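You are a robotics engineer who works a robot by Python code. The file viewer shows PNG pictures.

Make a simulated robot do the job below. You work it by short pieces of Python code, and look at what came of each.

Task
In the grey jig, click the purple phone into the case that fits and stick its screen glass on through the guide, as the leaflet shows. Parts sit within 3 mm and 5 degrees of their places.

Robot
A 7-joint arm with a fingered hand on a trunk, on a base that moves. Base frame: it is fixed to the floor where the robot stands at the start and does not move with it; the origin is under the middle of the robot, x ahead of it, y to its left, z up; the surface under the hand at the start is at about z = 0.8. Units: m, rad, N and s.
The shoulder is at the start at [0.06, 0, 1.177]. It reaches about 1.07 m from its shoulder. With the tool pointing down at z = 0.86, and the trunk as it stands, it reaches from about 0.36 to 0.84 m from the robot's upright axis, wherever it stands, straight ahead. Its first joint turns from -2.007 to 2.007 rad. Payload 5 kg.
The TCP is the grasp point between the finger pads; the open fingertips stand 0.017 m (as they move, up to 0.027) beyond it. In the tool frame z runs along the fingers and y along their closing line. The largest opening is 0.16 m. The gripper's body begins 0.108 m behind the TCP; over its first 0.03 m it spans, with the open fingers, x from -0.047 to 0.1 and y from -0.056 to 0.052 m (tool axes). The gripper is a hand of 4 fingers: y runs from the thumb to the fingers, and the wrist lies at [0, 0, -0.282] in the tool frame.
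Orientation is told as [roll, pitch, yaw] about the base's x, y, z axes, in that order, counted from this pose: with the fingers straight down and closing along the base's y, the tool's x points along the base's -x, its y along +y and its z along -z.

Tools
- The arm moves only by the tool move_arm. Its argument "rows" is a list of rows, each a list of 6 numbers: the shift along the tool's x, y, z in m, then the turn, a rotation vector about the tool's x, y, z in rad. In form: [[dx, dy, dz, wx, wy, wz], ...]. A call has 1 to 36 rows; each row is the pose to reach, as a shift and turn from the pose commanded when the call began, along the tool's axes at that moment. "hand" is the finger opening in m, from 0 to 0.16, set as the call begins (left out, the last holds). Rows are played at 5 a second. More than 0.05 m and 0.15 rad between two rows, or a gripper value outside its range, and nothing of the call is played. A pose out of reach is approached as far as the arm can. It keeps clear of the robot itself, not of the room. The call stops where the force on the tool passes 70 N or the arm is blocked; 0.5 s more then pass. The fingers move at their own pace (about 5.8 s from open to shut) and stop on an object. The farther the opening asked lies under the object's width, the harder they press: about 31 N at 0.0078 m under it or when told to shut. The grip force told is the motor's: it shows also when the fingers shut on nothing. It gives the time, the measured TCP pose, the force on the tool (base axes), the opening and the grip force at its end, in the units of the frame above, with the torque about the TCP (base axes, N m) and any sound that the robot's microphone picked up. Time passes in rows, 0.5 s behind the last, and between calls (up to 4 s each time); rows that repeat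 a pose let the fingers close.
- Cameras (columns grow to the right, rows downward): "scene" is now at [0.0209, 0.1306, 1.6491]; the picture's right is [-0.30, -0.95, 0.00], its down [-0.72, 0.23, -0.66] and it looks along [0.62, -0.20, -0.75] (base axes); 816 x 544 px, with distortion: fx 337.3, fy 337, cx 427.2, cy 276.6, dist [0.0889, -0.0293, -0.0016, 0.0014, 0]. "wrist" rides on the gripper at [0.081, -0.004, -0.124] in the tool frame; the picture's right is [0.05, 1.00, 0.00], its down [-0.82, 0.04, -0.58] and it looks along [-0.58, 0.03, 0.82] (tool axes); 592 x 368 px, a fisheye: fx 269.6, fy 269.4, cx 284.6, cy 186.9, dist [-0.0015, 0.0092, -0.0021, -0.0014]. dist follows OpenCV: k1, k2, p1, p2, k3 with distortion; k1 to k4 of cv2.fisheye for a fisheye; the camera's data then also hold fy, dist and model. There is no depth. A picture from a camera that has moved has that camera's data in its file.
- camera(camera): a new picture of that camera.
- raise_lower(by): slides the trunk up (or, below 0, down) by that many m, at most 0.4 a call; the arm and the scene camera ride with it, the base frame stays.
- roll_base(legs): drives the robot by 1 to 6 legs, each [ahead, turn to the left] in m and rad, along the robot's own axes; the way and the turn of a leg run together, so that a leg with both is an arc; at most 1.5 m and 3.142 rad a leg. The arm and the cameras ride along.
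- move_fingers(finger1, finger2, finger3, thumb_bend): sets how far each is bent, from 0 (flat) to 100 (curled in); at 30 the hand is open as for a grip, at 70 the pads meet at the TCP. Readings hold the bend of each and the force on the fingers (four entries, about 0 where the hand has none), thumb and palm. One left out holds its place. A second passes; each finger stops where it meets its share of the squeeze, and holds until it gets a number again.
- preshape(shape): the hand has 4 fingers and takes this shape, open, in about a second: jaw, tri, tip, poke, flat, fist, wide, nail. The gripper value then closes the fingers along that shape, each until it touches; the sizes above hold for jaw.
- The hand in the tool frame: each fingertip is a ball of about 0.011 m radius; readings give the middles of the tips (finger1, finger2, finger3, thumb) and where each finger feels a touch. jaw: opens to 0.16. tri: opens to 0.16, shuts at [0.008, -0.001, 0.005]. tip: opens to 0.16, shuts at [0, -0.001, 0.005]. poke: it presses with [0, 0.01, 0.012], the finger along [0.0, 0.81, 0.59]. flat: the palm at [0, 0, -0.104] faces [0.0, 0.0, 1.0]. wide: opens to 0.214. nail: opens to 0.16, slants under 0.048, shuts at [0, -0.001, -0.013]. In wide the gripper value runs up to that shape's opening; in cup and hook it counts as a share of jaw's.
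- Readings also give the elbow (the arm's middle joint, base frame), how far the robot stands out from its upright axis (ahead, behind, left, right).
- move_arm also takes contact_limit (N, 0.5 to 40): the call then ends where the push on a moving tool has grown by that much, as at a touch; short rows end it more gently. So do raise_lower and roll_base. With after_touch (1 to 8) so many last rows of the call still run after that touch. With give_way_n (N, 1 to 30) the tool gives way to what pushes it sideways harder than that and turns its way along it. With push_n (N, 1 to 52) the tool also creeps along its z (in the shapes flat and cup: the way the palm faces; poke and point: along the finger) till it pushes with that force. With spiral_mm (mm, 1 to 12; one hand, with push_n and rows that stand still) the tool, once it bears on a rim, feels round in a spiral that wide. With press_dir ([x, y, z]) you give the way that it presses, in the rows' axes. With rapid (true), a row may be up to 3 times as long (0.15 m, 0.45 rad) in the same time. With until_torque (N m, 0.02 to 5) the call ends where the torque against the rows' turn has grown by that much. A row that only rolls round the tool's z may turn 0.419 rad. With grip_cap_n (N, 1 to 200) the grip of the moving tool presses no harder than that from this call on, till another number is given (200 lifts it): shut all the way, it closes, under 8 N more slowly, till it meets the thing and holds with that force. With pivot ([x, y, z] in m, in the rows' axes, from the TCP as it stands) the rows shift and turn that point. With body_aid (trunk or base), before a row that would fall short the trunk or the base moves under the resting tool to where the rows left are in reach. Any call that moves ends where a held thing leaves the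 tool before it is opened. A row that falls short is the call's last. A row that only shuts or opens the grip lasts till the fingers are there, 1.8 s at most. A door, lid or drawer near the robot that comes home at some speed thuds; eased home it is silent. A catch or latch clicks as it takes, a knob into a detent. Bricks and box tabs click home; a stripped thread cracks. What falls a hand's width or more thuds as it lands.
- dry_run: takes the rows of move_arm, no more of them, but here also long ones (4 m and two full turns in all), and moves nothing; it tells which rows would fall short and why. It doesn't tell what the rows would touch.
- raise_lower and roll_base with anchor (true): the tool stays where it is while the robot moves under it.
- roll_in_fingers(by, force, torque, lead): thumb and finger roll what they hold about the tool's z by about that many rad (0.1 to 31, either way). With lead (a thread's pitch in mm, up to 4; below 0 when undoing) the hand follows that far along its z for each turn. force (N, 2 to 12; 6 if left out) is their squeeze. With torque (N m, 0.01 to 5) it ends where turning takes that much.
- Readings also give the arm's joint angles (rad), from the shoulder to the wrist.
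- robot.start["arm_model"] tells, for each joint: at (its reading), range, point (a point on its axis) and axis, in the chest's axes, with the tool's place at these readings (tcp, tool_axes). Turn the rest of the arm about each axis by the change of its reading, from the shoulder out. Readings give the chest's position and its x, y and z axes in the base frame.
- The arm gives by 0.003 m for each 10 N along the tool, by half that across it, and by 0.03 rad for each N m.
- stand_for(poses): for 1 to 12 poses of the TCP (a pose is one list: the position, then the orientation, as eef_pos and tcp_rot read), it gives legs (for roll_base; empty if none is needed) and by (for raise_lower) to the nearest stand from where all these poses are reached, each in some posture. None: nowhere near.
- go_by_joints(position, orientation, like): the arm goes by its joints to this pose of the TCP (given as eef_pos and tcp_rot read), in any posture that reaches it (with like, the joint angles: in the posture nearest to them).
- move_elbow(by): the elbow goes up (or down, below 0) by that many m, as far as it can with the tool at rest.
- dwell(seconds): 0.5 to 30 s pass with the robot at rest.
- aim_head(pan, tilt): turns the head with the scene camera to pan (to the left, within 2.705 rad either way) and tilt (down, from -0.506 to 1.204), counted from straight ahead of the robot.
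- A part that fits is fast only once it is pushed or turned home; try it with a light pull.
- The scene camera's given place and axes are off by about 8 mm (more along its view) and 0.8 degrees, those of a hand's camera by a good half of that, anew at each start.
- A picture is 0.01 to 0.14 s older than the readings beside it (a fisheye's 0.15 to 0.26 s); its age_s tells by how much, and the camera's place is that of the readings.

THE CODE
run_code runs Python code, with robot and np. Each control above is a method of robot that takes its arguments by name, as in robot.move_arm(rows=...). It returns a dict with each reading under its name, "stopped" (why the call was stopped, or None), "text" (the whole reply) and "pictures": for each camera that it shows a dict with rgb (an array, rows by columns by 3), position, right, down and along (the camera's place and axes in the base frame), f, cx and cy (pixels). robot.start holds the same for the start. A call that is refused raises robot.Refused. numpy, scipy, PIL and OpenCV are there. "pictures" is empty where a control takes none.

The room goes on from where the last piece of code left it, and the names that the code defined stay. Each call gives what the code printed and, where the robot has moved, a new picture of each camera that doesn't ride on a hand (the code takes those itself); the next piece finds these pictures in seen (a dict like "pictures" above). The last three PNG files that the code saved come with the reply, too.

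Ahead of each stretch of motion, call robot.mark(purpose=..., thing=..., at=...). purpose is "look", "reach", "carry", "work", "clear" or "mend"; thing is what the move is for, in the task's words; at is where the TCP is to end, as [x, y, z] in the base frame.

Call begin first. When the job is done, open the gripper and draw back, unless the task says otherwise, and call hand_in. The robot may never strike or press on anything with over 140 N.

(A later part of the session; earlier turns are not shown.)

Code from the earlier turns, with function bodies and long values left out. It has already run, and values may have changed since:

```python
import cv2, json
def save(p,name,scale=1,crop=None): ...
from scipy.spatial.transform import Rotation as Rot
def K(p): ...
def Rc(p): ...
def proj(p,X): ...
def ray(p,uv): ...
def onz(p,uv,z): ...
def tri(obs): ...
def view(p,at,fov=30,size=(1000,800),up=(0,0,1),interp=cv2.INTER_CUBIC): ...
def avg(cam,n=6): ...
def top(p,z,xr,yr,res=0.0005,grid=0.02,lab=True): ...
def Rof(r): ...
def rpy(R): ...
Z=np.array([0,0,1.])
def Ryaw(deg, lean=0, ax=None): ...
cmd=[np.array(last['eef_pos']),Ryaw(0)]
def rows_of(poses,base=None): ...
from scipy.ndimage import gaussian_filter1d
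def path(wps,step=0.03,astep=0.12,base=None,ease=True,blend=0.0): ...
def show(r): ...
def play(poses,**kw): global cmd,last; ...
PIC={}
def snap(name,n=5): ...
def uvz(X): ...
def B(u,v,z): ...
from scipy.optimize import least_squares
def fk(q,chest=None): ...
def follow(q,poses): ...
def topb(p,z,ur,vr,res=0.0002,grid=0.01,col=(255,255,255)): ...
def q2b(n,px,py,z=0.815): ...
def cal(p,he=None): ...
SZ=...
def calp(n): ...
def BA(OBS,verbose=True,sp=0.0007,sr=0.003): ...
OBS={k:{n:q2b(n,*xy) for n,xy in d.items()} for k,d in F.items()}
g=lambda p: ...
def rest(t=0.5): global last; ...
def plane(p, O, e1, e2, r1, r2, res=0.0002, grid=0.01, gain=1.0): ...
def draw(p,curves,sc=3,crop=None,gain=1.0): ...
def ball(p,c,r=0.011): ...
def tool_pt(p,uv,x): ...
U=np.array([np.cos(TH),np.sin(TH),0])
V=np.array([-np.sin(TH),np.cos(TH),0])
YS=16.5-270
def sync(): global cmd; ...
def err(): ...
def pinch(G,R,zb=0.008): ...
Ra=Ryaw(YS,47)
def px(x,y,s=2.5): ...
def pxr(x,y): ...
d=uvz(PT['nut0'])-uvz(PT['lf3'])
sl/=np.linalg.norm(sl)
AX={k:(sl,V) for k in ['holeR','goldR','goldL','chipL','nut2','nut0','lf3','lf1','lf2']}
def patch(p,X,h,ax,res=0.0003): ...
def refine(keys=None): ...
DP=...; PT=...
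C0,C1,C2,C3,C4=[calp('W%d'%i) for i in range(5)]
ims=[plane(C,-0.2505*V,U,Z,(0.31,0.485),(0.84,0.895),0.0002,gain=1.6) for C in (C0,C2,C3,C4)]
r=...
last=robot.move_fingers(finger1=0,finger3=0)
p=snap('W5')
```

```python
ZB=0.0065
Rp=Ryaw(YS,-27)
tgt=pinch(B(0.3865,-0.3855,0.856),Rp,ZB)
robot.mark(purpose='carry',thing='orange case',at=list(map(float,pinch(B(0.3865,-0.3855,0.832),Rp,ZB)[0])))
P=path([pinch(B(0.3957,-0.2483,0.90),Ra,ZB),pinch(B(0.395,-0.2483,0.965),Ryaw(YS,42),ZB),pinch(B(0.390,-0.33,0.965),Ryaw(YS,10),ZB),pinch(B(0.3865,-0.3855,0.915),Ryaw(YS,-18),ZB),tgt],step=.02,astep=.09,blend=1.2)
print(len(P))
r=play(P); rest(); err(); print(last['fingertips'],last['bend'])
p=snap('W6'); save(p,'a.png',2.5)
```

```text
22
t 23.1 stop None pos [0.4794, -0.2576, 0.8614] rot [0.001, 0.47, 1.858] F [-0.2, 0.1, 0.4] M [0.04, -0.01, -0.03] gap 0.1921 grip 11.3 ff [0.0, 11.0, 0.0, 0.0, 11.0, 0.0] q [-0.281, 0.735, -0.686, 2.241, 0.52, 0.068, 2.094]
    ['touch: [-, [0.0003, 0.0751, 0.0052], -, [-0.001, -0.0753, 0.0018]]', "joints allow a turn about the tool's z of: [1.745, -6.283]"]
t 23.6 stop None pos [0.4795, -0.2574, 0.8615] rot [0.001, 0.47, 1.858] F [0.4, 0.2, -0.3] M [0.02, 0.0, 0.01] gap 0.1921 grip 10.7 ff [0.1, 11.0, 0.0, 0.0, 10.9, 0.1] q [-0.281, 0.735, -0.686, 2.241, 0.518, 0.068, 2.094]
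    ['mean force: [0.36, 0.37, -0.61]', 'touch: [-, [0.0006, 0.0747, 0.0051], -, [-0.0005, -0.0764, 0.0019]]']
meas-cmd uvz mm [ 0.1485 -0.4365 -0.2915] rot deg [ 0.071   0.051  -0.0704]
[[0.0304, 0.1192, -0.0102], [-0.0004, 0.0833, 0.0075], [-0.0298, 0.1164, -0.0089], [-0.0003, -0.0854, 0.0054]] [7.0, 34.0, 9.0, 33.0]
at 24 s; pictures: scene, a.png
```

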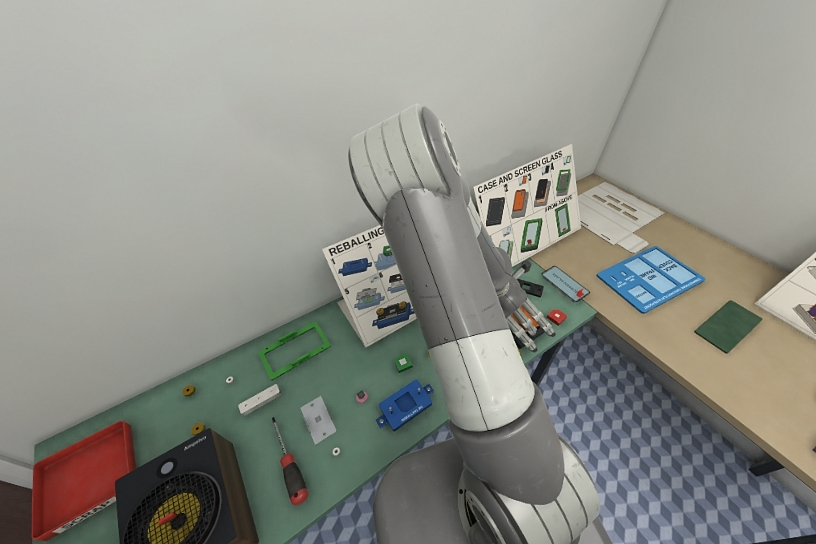

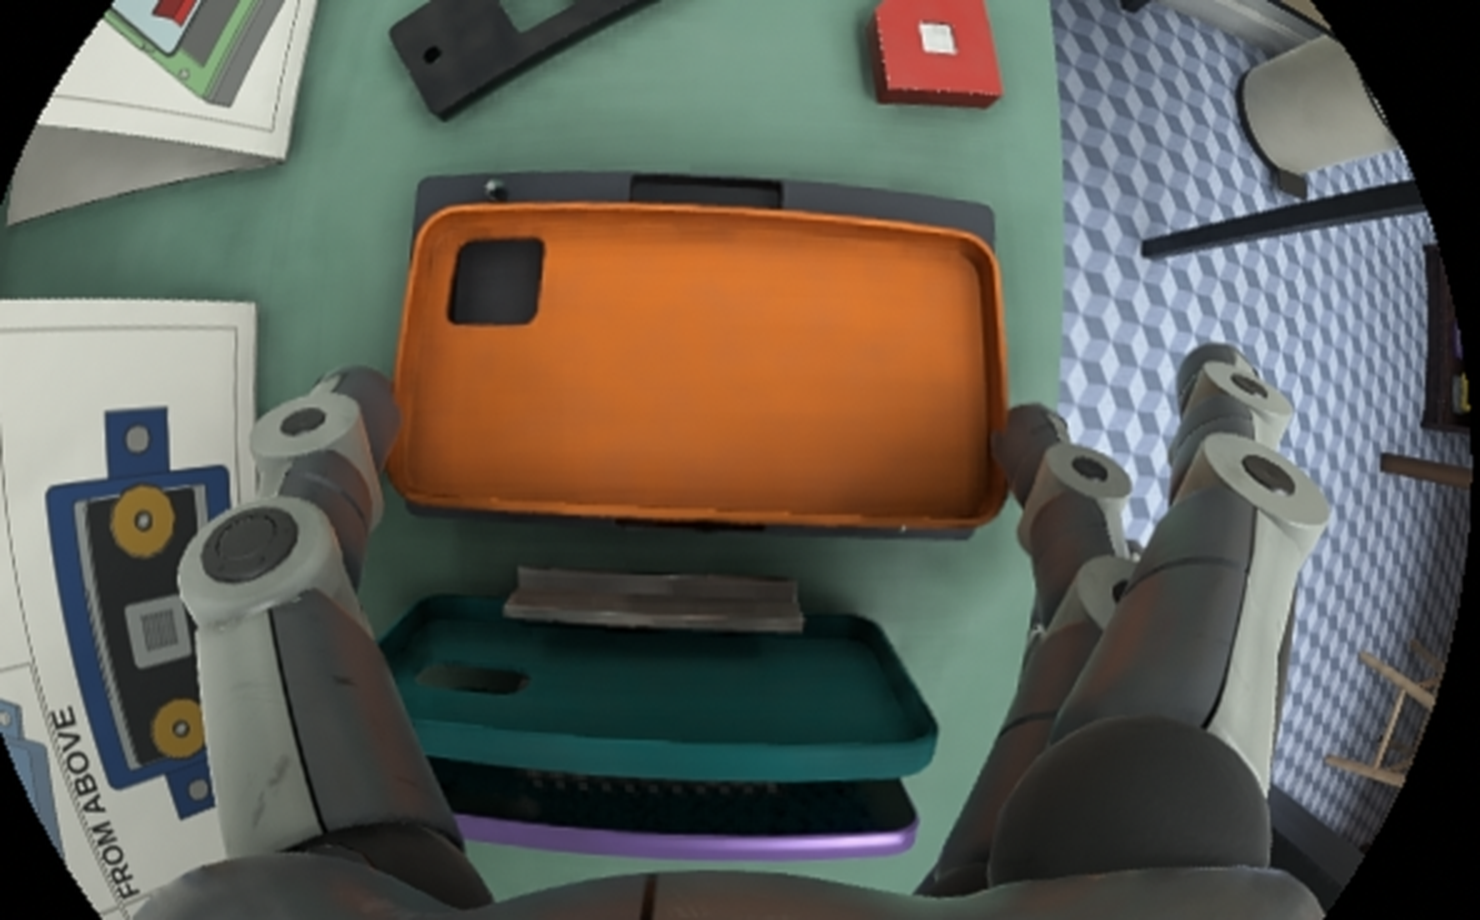

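```python
from scipy.ndimage import map_coordinates
def rrect(L,W,r,ds=0.002):
    # returns points (x,y) and tangents, counter-clockwise; fixed counts
    pts=[];tn=[]
    a,b=L/2-r,W/2-r
    for k,(cx,cy) in enumerate([(a,b),(-a,b),(-a,-b),(a,-b)]):
        for t in (np.arange(5)+.5)/5*np.pi/2+k*np.pi/2:
            pts.append((cx+r*np.cos(t),cy+r*np.sin(t))); tn.append((-np.sin(t),np.cos(t)))
        t=(k+1)*np.pi/2; n=50 if k%2==0 else 24; ln=2*(a if k%2==0 else b); d=np.array([-np.sin(t),np.cos(t)])
        for s in (np.arange(n)+.5)/n:
            pts.append(np.array([cx+r*np.cos(t),cy+r*np.sin(t)])+d*ln*s); tn.append(d)
    return np.array(pts),np.array(tn)
RB=np.array([U,V,Z]).T
def frame(x): return B(*x[:3]),RB@Rot.from_euler('xyz',x[3:6]).as_matrix()
def place(fr,pts,h=0.):
    return fr[0]+np.c_[pts,np.full(len(pts),h)]@fr[1].T
def curve(fr,L,W,r,h=0.,off=(0,0),sel=None):
    p,t=rrect(L,W,r); p=p+np.array(off)
    if sel is not None: p,t=p[sel],t[sel]
    return place(fr,p,h),np.c_[t,np.zeros(len(t))]@fr[1].T
def find_edges(p,X,T,img,pol=0,rng=3,thr=4):
    # pol: sign of change going outward (to the right of the tangent in 3D seen from above)
    uv=proj(p,X); t=proj(p,X+T*1e-4)-uv; t/=np.linalg.norm(t,axis=1)[:,None]; n=np.c_[-t[:,1],t[:,0]]
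    s=np.arange(-rng-1,rng+1.01,.1)
    I=img if img.ndim==3 else img[...,None]
    prof=0
    for o in(-1,0,1):
        Q=uv[:,None]+t[:,None]*o+n[:,None]*s[None,:,None]
        prof=prof+np.stack([map_coordinates(I[...,c],[Q[...,1],Q[...,0]],order=3,mode='nearest') for c in range(I.shape[2])],-1)/3
    g=gaussian_filter1d(prof,4,axis=1,order=1)*10
    g=np.linalg.norm(g,axis=2) if pol==0 else pol*g[...,0]
    g[:,:10]=0; g[:,-10:]=0
    k=g.argmax(1); ok=(g.max(1)>thr)&(k>10)&(k<len(s)-11)&(uv[:,1]>3)&(uv[:,1]<I.shape[0]-3)
    return uv+n*s[k][:,None],n,ok
def lum(p): return p['rgb'].astype(float)@[.299,.587,.114]
def col(p): return p['rgb'].astype(float)
def fit(model,x0,sd,rngs=(4,2,1.5),verbose=True,xp=None):
    # model(x)-> list of (cam,X,T,img,pol)
    x=np.array(x0,float); sd=np.array(sd,float); xp=x.copy() if xp is None else xp
    for rng in rngs:
        E=[find_edges(c,X,T,I,pol,rng) for c,X,T,I,pol in model(x)]
        def res(d):
            return np.r_[np.concatenate([((proj(m[0],m[1])-e[0])*e[1]).sum(1)[e[2]] for m,e in zip(model(xp+d*sd),E)])/0.3,d]
        s=least_squares(res,(x-xp)/sd,loss='cauchy',diff_step=None); x=xp+s.x*sd
    r=s.fun[:-len(x)]*.3
    if verbose: print('n',len(r),'med',np.median(abs(r)).round(3),'inl',np.mean(abs(r)<.5).round(2))
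    return x
PP,_=rrect(.175,.103,.004); PQ,_=rrect(.15,.077,.001); PN,_=rrect(.043,.012,.0005)
IM={n:(col(PIC[n]),lum(PIC[n])) for n in PIC}
CC={n:calp(n) for n in PIC}
def jigmodel(x):
    fr=frame([x[0],x[1],x[2],0,0,x[3]]); out=[]
    for n in ['W1','W2','W3']:
        out.append((CC[n],*curve(fr,x[4],x[5],.004),IM[n][0],0))
        out.append((CC[n],*curve(fr,x[6],x[7],.001),IM[n][1],1))
    return out
xj=fit(jigmodel,[.3862,-.402,.8167,0,.175,.103,.151,.077],[.003,.003,.003,.02,.003,.003,.003,.003]); print(xj*1000)
C6=CC['W6']
PC,_=rrect(.15,.075,.011)
selc=~((abs(PC[:,0])>.07)&(PC[:,1]>.003)&(PC[:,1]<.033))
org=lambda p:col(p)@[1,-.5,-.5]
def casemodel(x,C=C6,I=org(C6)): return [(C,*curve(frame(x),x[6],x[7],x[8],sel=selc),I,-1)]
xc=fit(casemodel,[.3865,-.405,.853,np.radians(16),0,0,.150,.075,.011],[.005,.005,.005,.1,.05,.05,.00005,.004,.003],(6,3,2)); print(xc[:3]*1000,np.degrees(xc[3:6]),xc[6:]*1000)
fj=frame([*xj[:3],0,0,xj[3]])
save(draw(C6,[(curve(frame(xc),*xc[6:])[0],(0,255,255)),(curve(fj,xj[4],xj[5],.004)[0],(255,255,0)),(curve(fj,xj[6],xj[7],.001)[0],(255,255,0))],6,(140,55,420,230),1.3),'a.png')
save(draw(CC['W3'],[(curve(fj,xj[4],xj[5],.004)[0],(255,255,0)),(curve(fj,xj[6],xj[7],.001)[0],(255,255,0)),(curve(fj,xj[6],xj[7],.001,-.009)[0],(255,0,0))],8,(185,15,395,140),1.5),'b.png')
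```

```text
n 814 med 0.199 inl 0.86
[ 386.9519 -403.1349  816.5468    7.4881  176.1864  103.9384  151.3312   77.6837]
n 142 med 0.099 inl 1.0
[ 385.7375 -402.1493  854.1456] [13.4444  0.2376  0.487 ] [150.      76.1971  11.4487]
at 24 s; pictures: a.png, b.png
```

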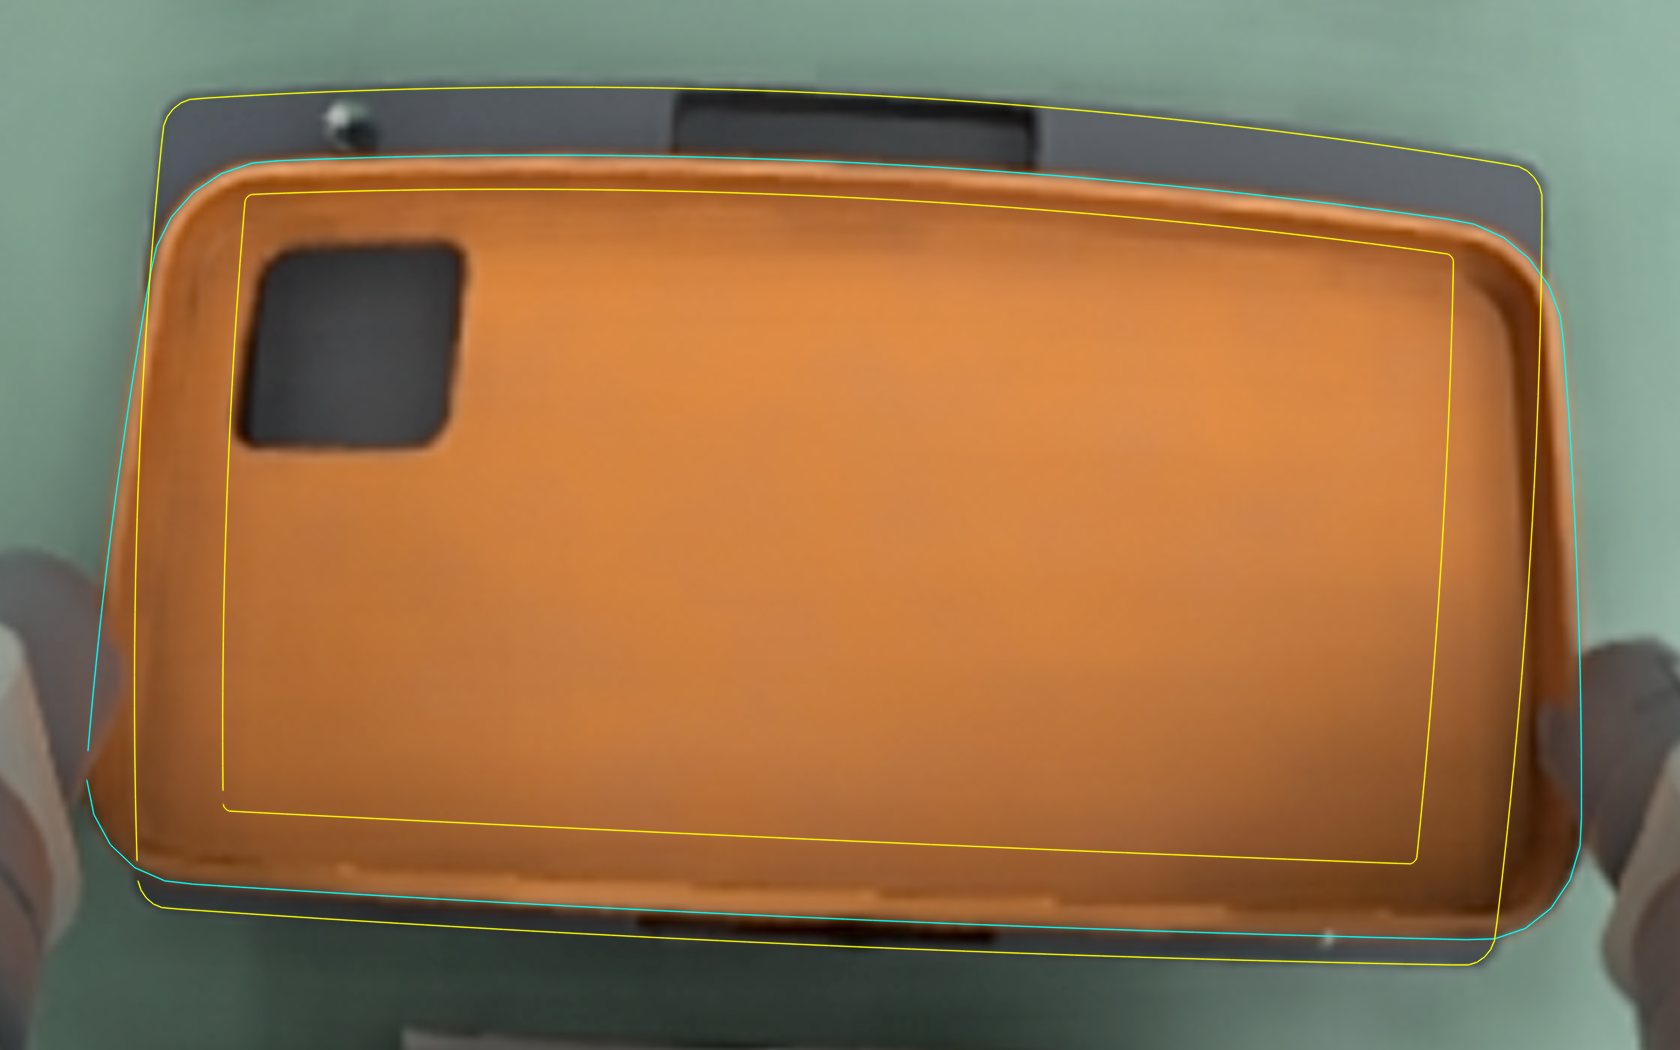

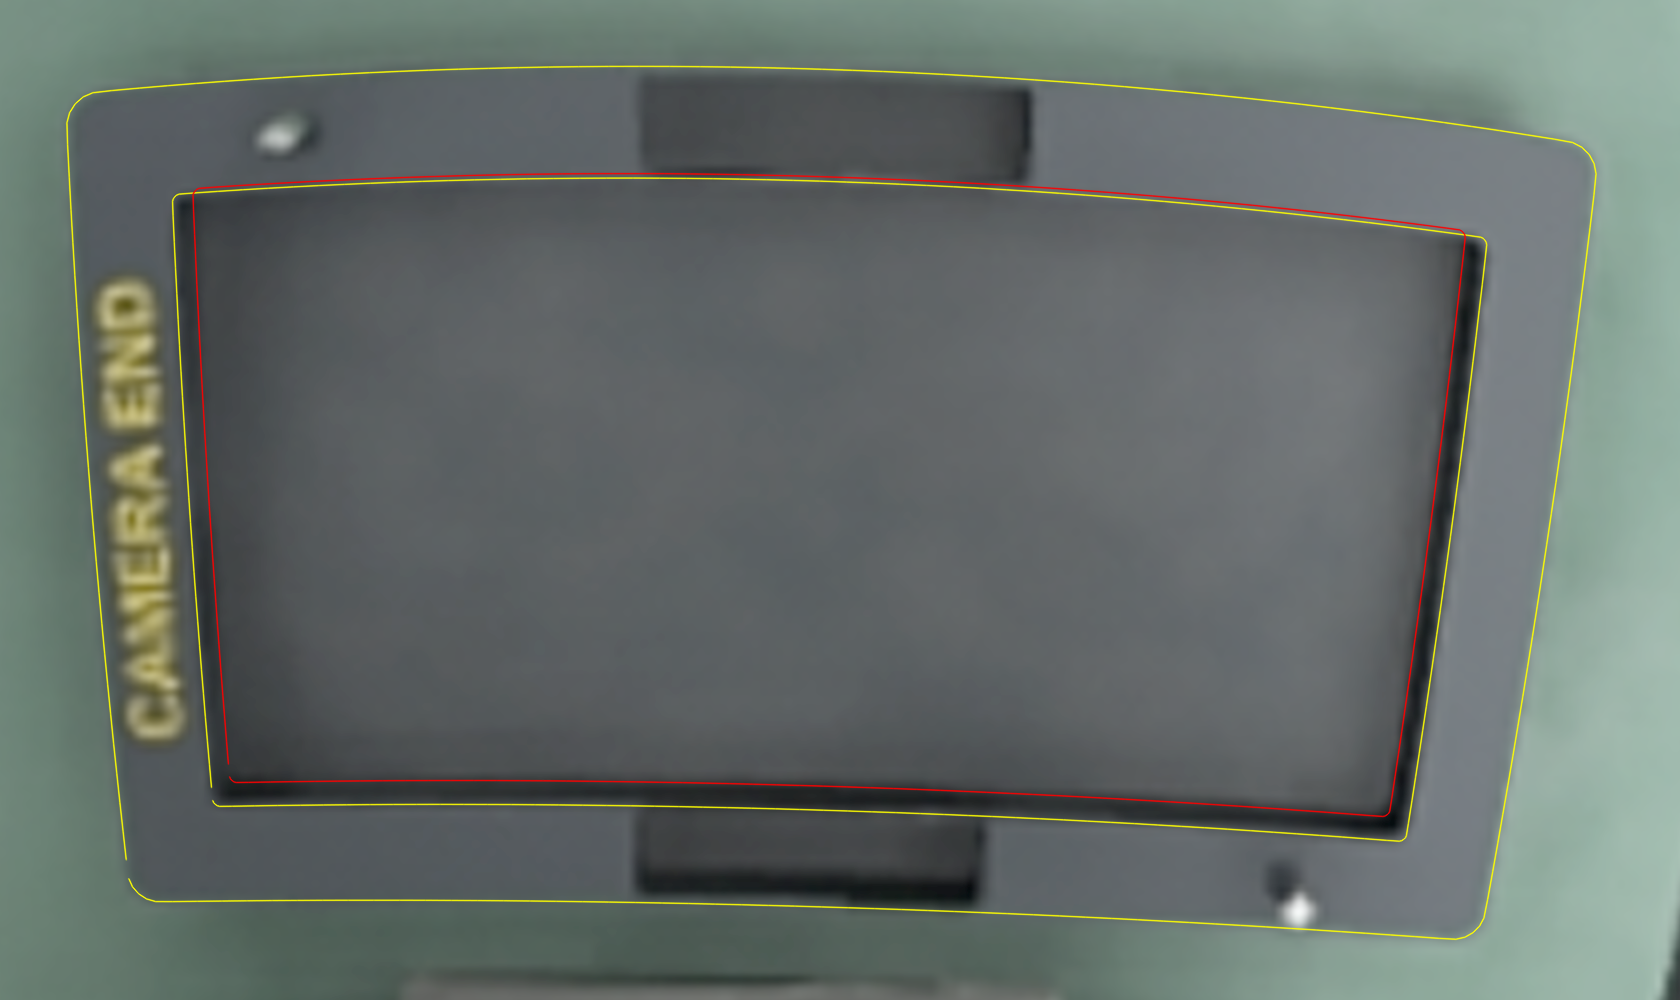

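```python
PJ,_=rrect(.176,.104,.004)
def jigfit(C,sel,x0=None,verbose=True):
    I=col(C)@[-1,2,-1]
    m=lambda x:[(C,*curve(frame([x[0],x[1],x[2],0,0,x[3]]),xj[4],xj[5],.004,sel=sel),I,1)]
    x=fit(m,xj[:4] if x0 is None else x0,[.002,.002,.002,.01],(3,2),verbose); 
    if verbose: print('jig',x[:3]*1000,np.degrees(x[3]))
    return x
j6=jigfit(C6,(PJ[:,1]<-.040)|((PJ[:,1]>.049)&(abs(PJ[:,0])>.03)))
j3=jigfit(CC['W3'],abs(PJ[:,1])<1)
d=np.array([j6[0]-xc[0],j6[1]-.0019-xc[1]]); print(d*1000,np.degrees(j6[3]-xc[5]))
def turned(pose,rv,about):
    Q=Rot.from_rotvec(rv).as_matrix(); return (about+Q@(pose[0]-about),Q@pose[1])
assert np.abs(d).max()<.004 and abs(j6[3]-xc[5])<.01
t=turned(cmd,Z*(j6[3]-xc[5])-V*xc[4],B(*xc[:3])); t=(t[0]+B(d[0],d[1],0),t[1])
P=[(t[0]-Z*h,t[1]) for h in [.003,.007,.011,.014,.016,.018,.020,.0215,.023,.024,.025,.0255]]
r=play(P,contact_limit=3); err(); rest(); err()
p=snap('W7'); save(p,'a.png',2.5)
```

```text
n 104 med 0.181 inl 0.91
jig [ 386.8385 -403.4211  818.1479] 0.48797811228215093
n 168 med 0.199 inl 0.88
jig [ 387.0391 -403.2444  816.6913] 0.4221276769625234
[ 1.1011 -3.1718] 0.0009534534381114009
t 26.4 stop None pos [0.4807, -0.2596, 0.8384] rot [0.001, 0.47, 1.858] F [0.0, 0.2, -0.3] M [-0.04, 0.01, 0.01] gap 0.1921 grip 10.6 ff [0.1, 11.0, 0.0, 0.1, 10.8, 0.1] q [-0.215, 0.778, -0.613, 2.22, 0.546, 0.012, 2.101]
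    ['touch: [-, [0.0001, 0.0749, 0.0055], -, [-0.0013, -0.0759, 0.0028]]', "joints allow a turn about the tool's z of: [3.142, -6.283]"]
meas-cmd uvz mm [-0.3948  0.285   2.1054] rot deg [ 0.0711  0.2886 -0.0712]
t 26.9 stop None pos [0.4807, -0.2596, 0.8384] rot [0.001, 0.47, 1.858] F [-0.7, -0.5, -0.2] M [0.02, -0.04, 0.01] gap 0.1921 grip 10.6 ff [0.0, 10.9, 0.0, 0.1, 10.8, 0.0] q [-0.215, 0.778, -0.613, 2.22, 0.546, 0.012, 2.101]
    ['mean force: [-0.27, 0.03, 0.07]', 'touch: [-, [0.0002, 0.0754, 0.0051], -, [-0.0009, -0.0758, 0.0023]]']
meas-cmd uvz mm [-0.3948  0.285   2.1054] rot deg [ 0.0711  0.2886 -0.0712]
at 27 s; pictures: scene, a.png
```

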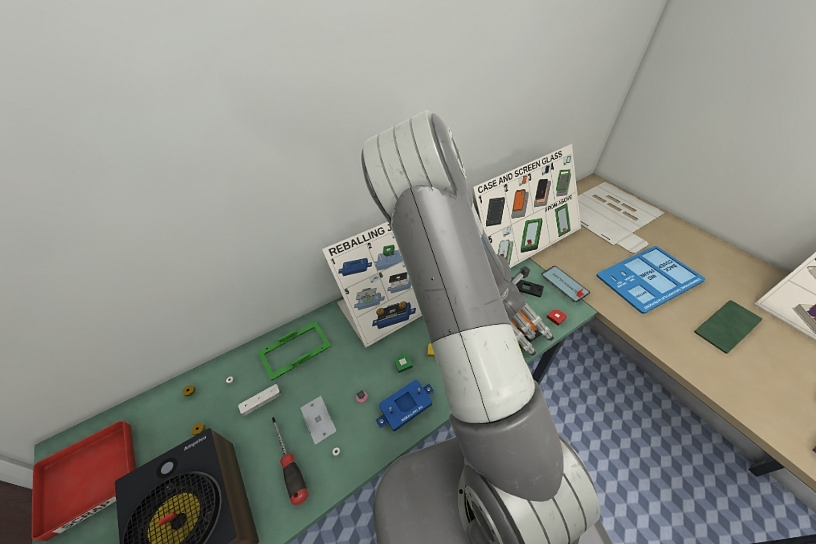

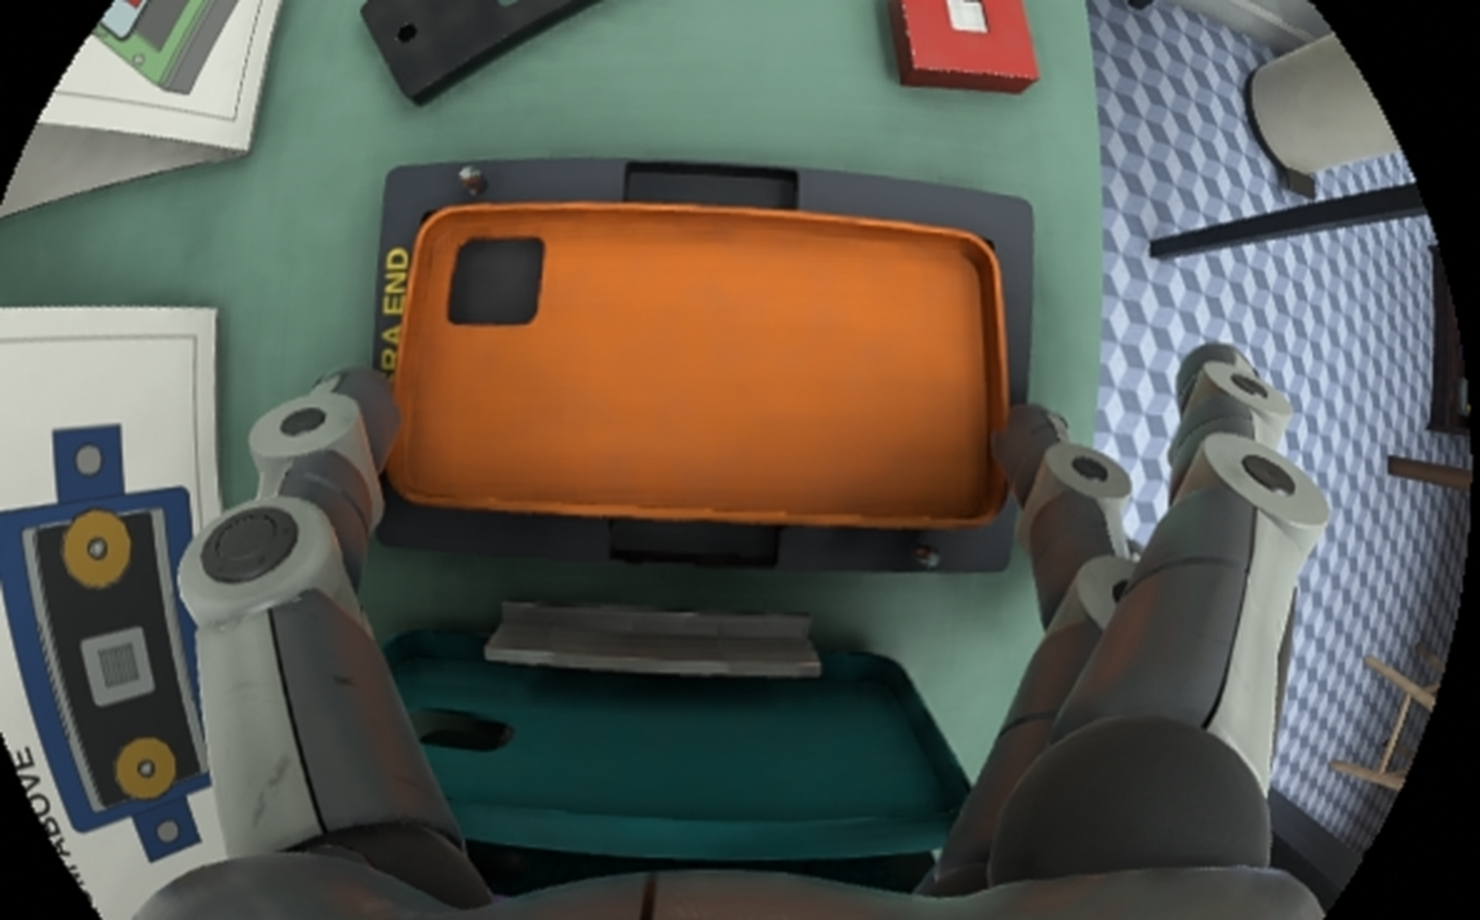

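```python
C7=calp('W7')
j7=jigfit(C7,(PJ[:,1]<-.0)|((PJ[:,1]>.049)&(abs(PJ[:,0])>.03)))
def carry(x,Ca,Cb):
    p,R=frame(x); Q=Rc(Cb)@Rc(Ca).T; p=Cb['position']+Q@(p-Ca['position']); 
    return np.r_[uvz(p),Rot.from_matrix(RB.T@Q@R).as_euler('xyz'),x[6:]]
xc7=fit(lambda x:casemodel(x,C7,org(C7)),carry(xc,C6,C7),[.005,.005,.005,.1,.05,.05,.00005,.00005,.00005],(3,2)); print(xc7[:3]*1000,np.degrees(xc7[3:6]))
fj=frame([*j7[:3],0,0,j7[3]])
save(draw(C7,[(curve(fj,xj[4],xj[5],.004)[0],(255,255,0)),(curve(fj,xj[6],xj[7],.001)[0],(255,255,0))],6,(140,55,420,235),1.3),'a.png')
```

```text
n 124 med 0.16 inl 0.93
jig [ 386.4759 -403.4516  818.049 ] 0.45026240718098925
n 142 med 0.102 inl 0.98
[ 386.5052 -405.7328  830.384 ] [13.8146  0.3218  0.4362]
at 27 s; pictures: a.png
```

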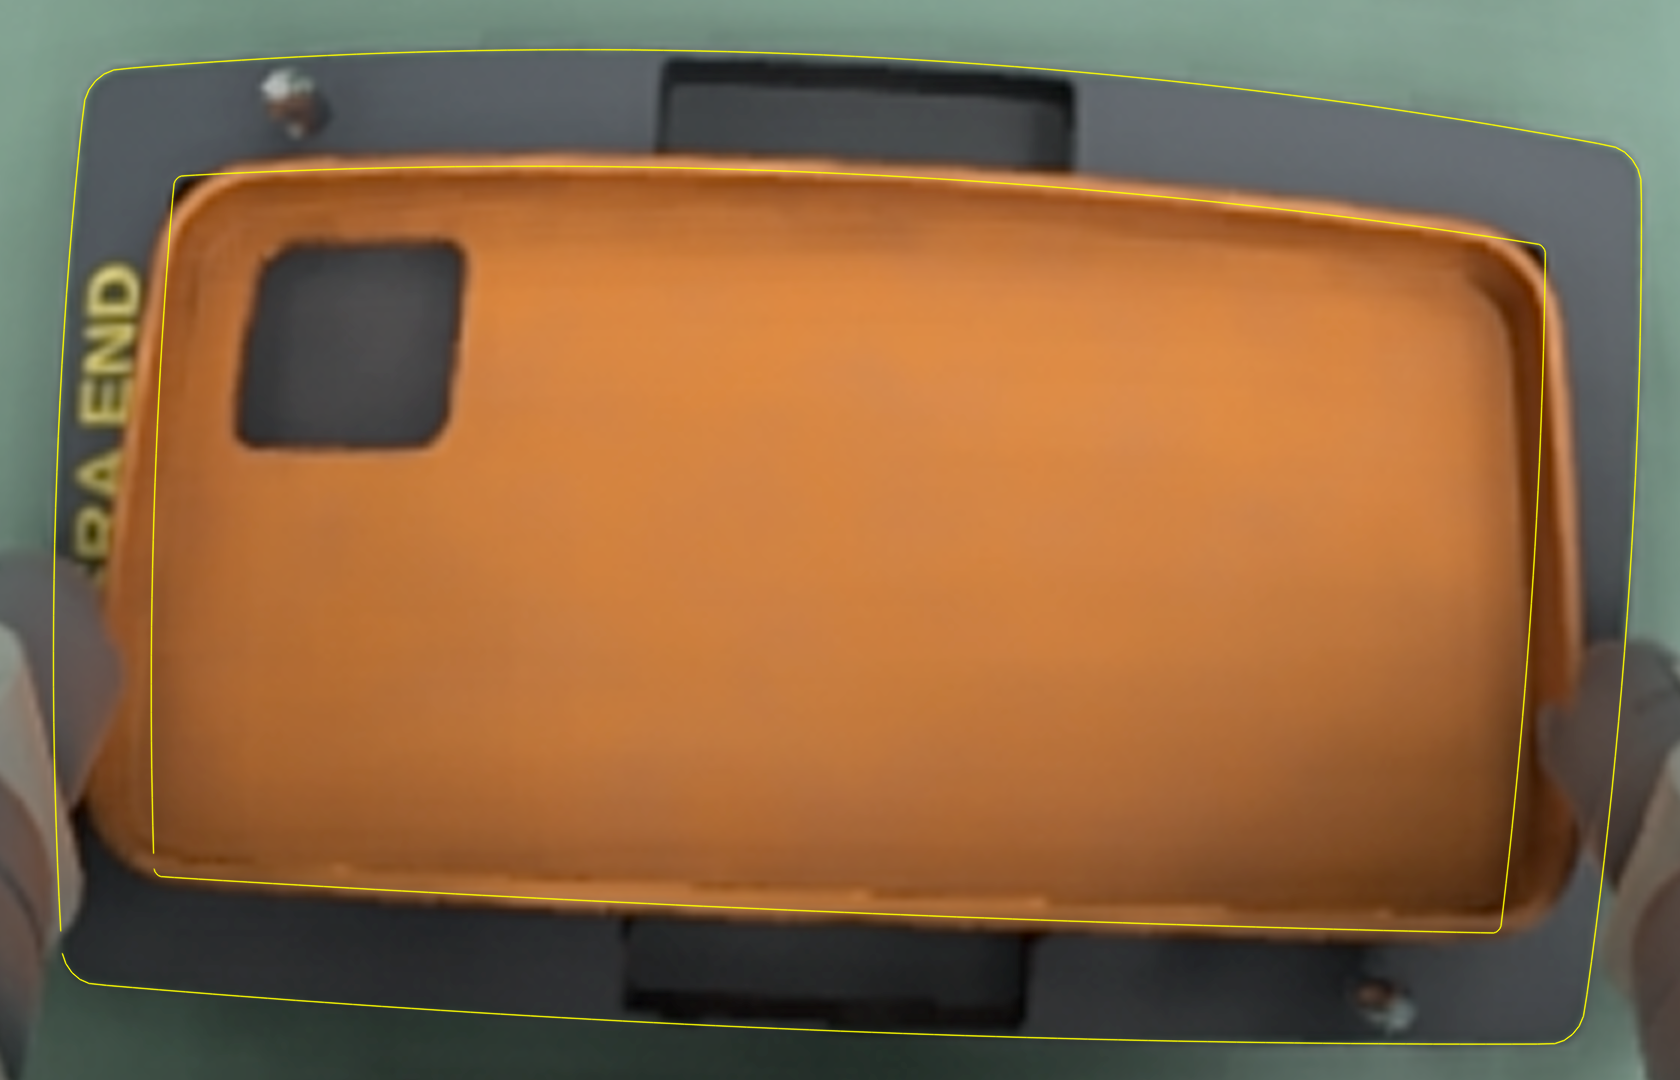

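```python
t=tuple(cmd)
r=play([(t[0]-Z*h+V*h*.1,t[1]) for h in [.001,.002,.003]],contact_limit=2); err()
robot.mark(purpose='clear',thing='orange case',at=list(map(float,cmd[0])))
last=robot.move_fingers(finger2=29,thumb_bend=29); show(last); print(last['fingertips'],last['bend'])
p=snap('W8'); save(p,'a.png',2.5)
```

```text
t 28.4 stop stopped in row 3: the force on the tool changed by as much as was asked; the commanded pose now lies on the row's line, as far along as the tool got pos [0.4808, -0.26, 0.8349] rot [0.001, 0.47, 1.858] F [-0.5, 0.2, 1.7] M [0.0, -0.02, -0.02] gap 0.1922 grip 10.8 ff [0.1, 10.9, 0.0, 0.1, 11.2, 0.0] q [-0.209, 0.784, -0.606, 2.218, 0.552, 0.005, 2.105]
    ['touch: [-, [0.0001, 0.0749, 0.005], -, [-0.0009, -0.0755, 0.0027]]', "joints allow a turn about the tool's z of: [3.142, -6.283]", "stopped in row 3: the force on the tool changed by as much as was asked; the commanded pose now lies on the row's line, as far along as the tool got"]
meas-cmd uvz mm [0. 0. 0.] rot deg [0. 0. 0.]
t 29.2 stop None pos [0.4812, -0.2589, 0.8354] rot [0.0, 0.47, 1.858] F [-0.3, 1.3, 1.2] M [0.04, -0.07, 0.03] gap 0.2012 grip 2.1 ff [0.0, 1.3, 0.0, 0.1, 2.6, 0.0] q [-0.208, 0.78, -0.604, 2.22, 0.55, 0.003, 2.103]
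    ['mean force: [-0.18, 1.23, 1.33]', 'touch: [-, [-0.0014, 0.0797, 0.0084], -, [-0.0033, -0.0817, 0.0099]]']
[[0.03, 0.1267, -0.0159], [0.0, 0.0852, 0.0078], [-0.0302, 0.1243, -0.0145], [-0.0005, -0.0873, 0.006]] [0.0, 32.0, 2.0, 31.0]
at 29 s; pictures: scene, a.png
```

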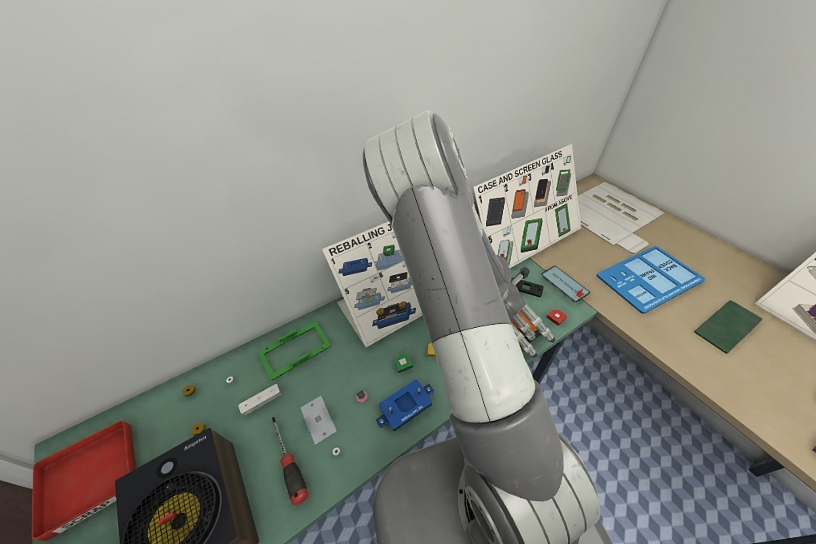

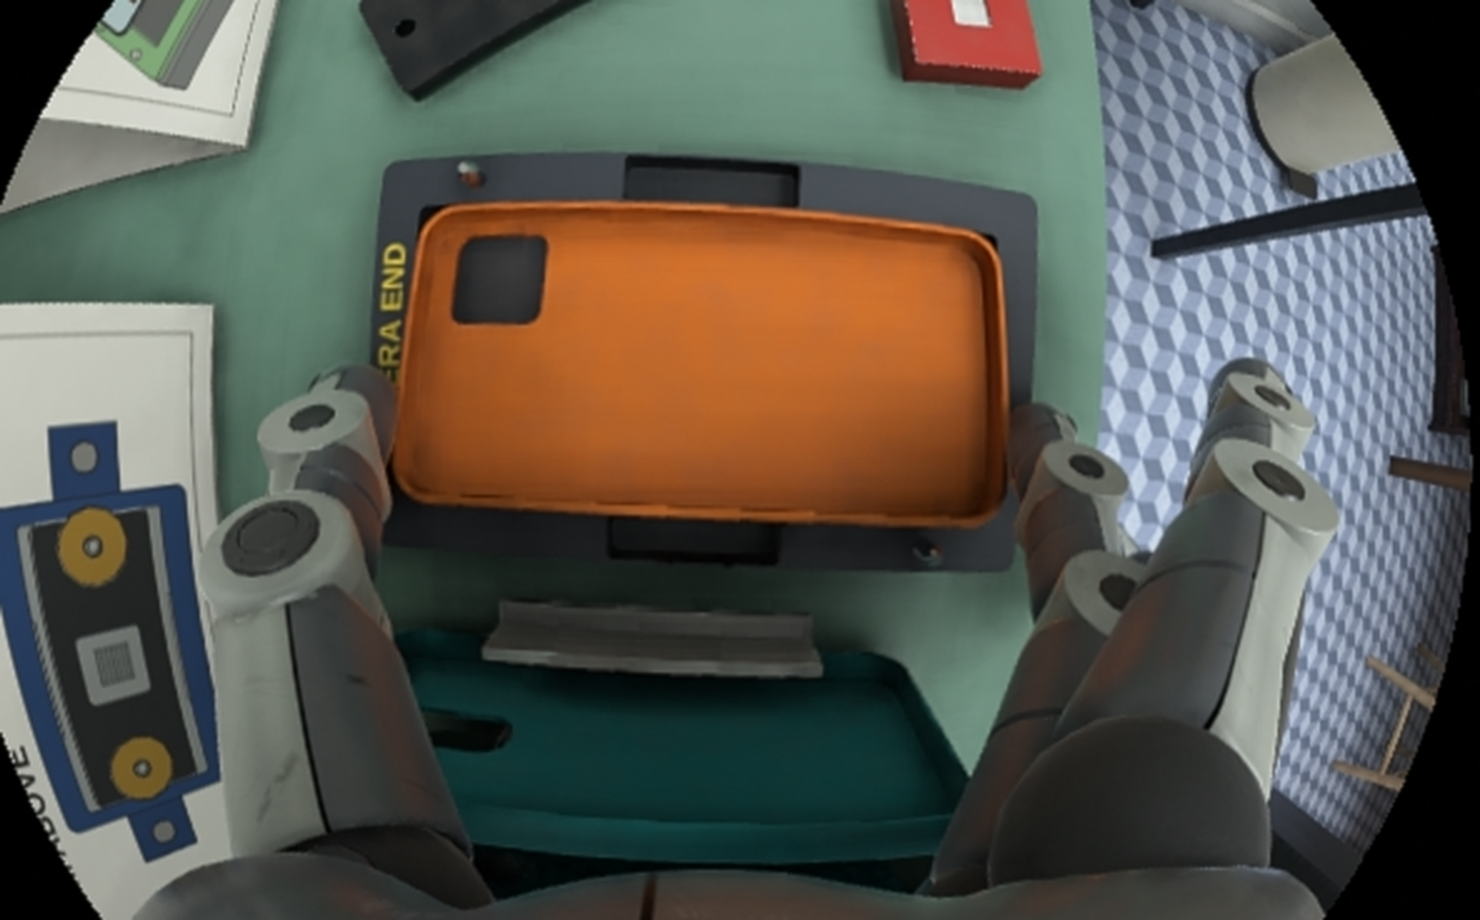

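```python
t=tuple(cmd)
P=[(t[0]+Z*h,t[1]) for h in [.0005,.001,.0015,.002]]
P+=path([pinch(B(0.388,-0.385,0.885),Ryaw(YS,-18),ZB),pinch(B(0.394,-0.345,0.915),Ryaw(YS,-3),ZB)],base=P[-1],step=.025,astep=.1,blend=1)
robot.mark(purpose='clear',thing='orange case',at=list(map(float,P[-1][0])))
r=play(P); rest(); err(); print(last['fingertips'],last['bend'])
p=snap('W9'); save(p,'a.png',2.5)
```

```text
t 30.0 stop stopped in row 3: the held thing left the tool; the commanded pose is now the measured one pos [0.4808, -0.2606, 0.8362] rot [0.001, 0.47, 1.858] F [0.2, -0.4, 1.0] M [0.03, -0.02, 0.0] gap 0.2118 grip 0.2 ff [0.0, 0.0, 0.0, 0.0, 0.0, 0.0] q [-0.213, 0.782, -0.609, 2.22, 0.55, 0.009, 2.101]
    ["joints allow a turn about the tool's z of: [3.142, -6.283]", 'stopped in row 3: the held thing left the tool; the commanded pose is now the measured one']
t 30.5 stop None pos [0.4808, -0.2604, 0.8361] rot [0.001, 0.47, 1.858] F [0.5, 0.6, 0.5] M [0.04, -0.02, 0.02] gap 0.2094 grip 0.0 ff [0.0, 0.0, 0.0, 0.0, 0.0, 0.1] q [-0.213, 0.782, -0.611, 2.22, 0.55, 0.009, 2.101]
    ['mean force: [-0.2, -0.24, 0.12]']
meas-cmd uvz mm [ 0.0568  0.1918 -0.1   ] rot deg [0. 0. 0.]
[[0.03, 0.1267, -0.0159], [-0.0006, 0.0928, 0.005], [-0.0303, 0.1266, -0.016], [-0.0005, -0.0953, 0.0032]] [0.0, 28.0, 1.0, 28.0]
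at 30 s; pictures: scene, a.png
```

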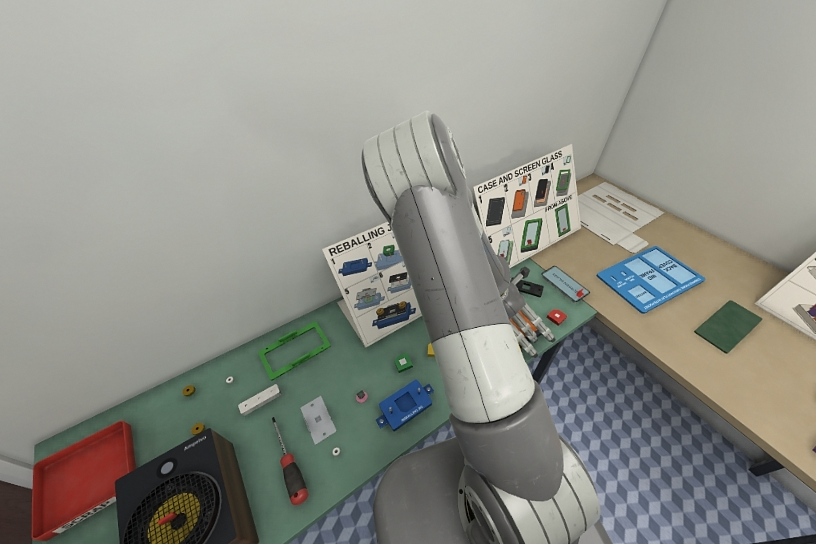

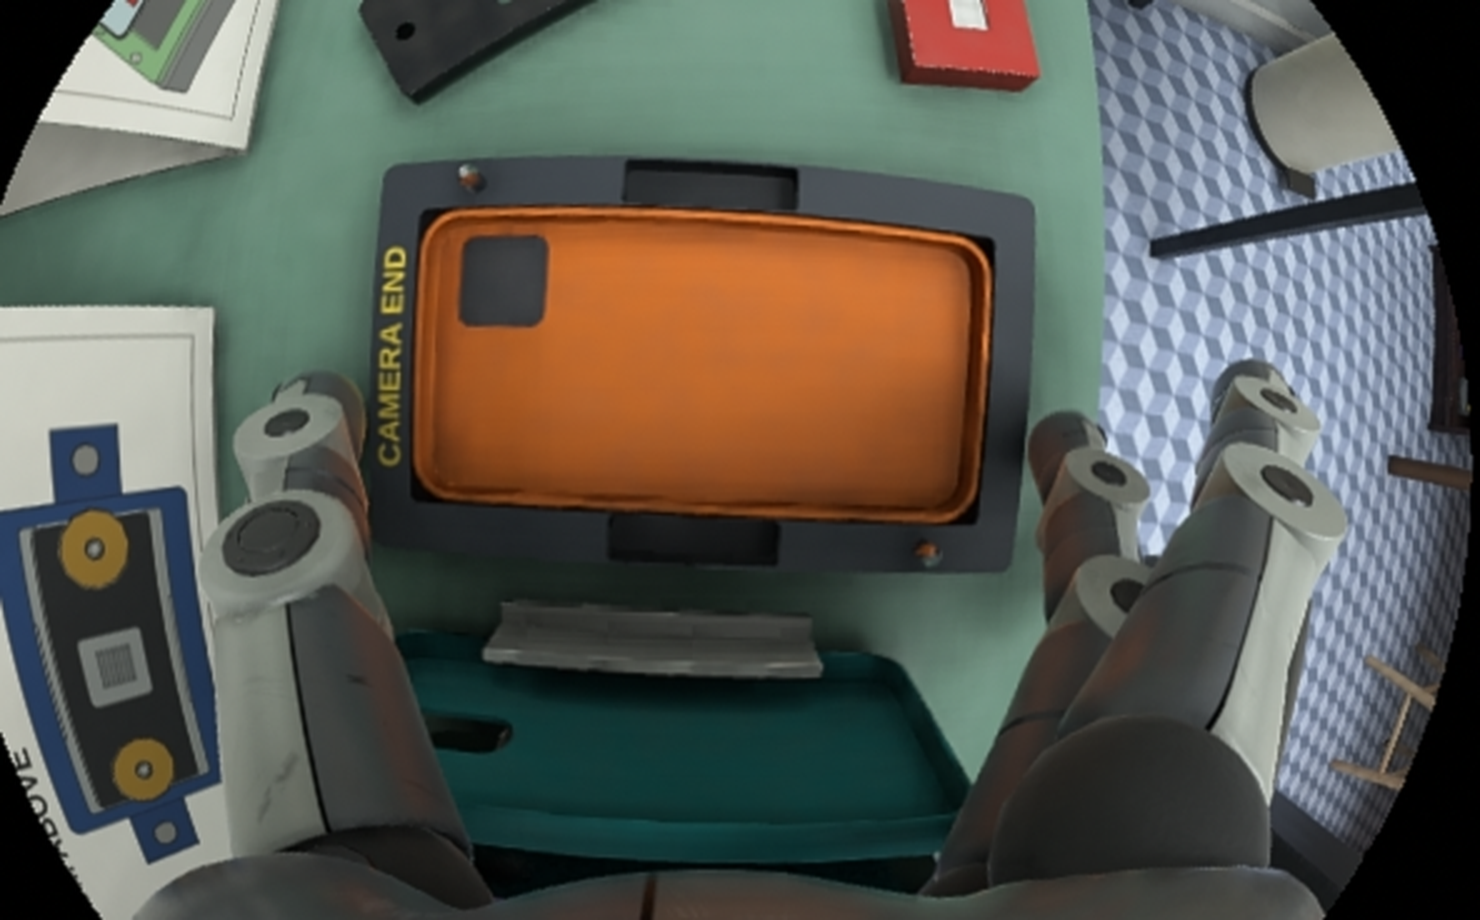

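```python
C9=calp('W9')
j9=jigfit(C9,(PJ[:,1]<-.0)|((PJ[:,1]>.049)&(abs(PJ[:,0])>.03))|(PJ[:,0]<-.08))
xc9=fit(lambda x:[(C9,*curve(frame(x),x[6],x[7],x[8]),org(C9),-1)],np.r_[j9[:3],0,0,j9[3],xc[6:]],[.005,.005,.005,.1,.05,.05,.00005,.00005,.00005],(3,2)); print(xc9[:3]*1000,np.degrees(xc9[3:6]))
save(plane(C9,0.8175*Z,U,V,(0.295,0.48),(-0.46,-0.345),0.00011,gain=1.2),'b.png')
robot.mark(purpose='reach',thing='purple phone',at=list(map(float,B(0.396,-0.287,0.865))))
P=path([pinch(B(0.388,-0.387,0.89),Ryaw(YS,-18),ZB),pinch(B(0.393,-0.345,0.925),Ryaw(YS,0),ZB),pinch(B(0.3965,-0.295,0.915),Ryaw(YS,15),ZB)],step=.025,astep=.1,blend=1)
r=play(P); rest(); err(); print(last['fingertips'],last['bend'])
p=snap('W10'); save(p,'a.png',2.5)
```

```text
n 131 med 0.177 inl 0.94
jig [ 385.7436 -403.0111  818.0546] 0.43551067391079157
n 168 med 0.094 inl 1.0
[ 385.9137 -403.1324  817.899 ] [-0.0974  0.3443  0.2189]
t 33.1 stop None pos [0.4636, -0.1696, 0.9222] rot [-0.003, -0.259, 1.857] F [-0.3, -0.5, 0.1] M [0.04, 0.0, 0.02] gap 0.2093 grip 0.0 ff [0.0, 0.0, 0.0, 0.0, 0.1, 0.0] q [0.08, 0.586, -0.52, 2.0, 0.293, 1.073, 1.583]
    ["joints allow a turn about the tool's z of: [2.967, -5.585]"]
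t 33.6 stop None pos [0.4637, -0.17, 0.9222] rot [-0.003, -0.259, 1.858] F [0.1, 0.1, -0.5] M [0.0, 0.0, 0.01] gap 0.2093 grip 0.0 ff [0.1, 0.1, 0.0, 0.0, 0.0, 0.0] q [0.08, 0.586, -0.52, 2.0, 0.293, 1.073, 1.581]
    ['mean force: [0.06, -0.29, -0.34]']
meas-cmd uvz mm [-0.1779  1.9851  0.9215] rot deg [-0.1605 -0.166  -0.0887]
[[0.03, 0.1267, -0.0159], [-0.0006, 0.0928, 0.005], [-0.0303, 0.1266, -0.016], [-0.0005, -0.0953, 0.0032]] [0.0, 28.0, 1.0, 28.0]
at 34 s; pictures: scene, b.png, a.png
```

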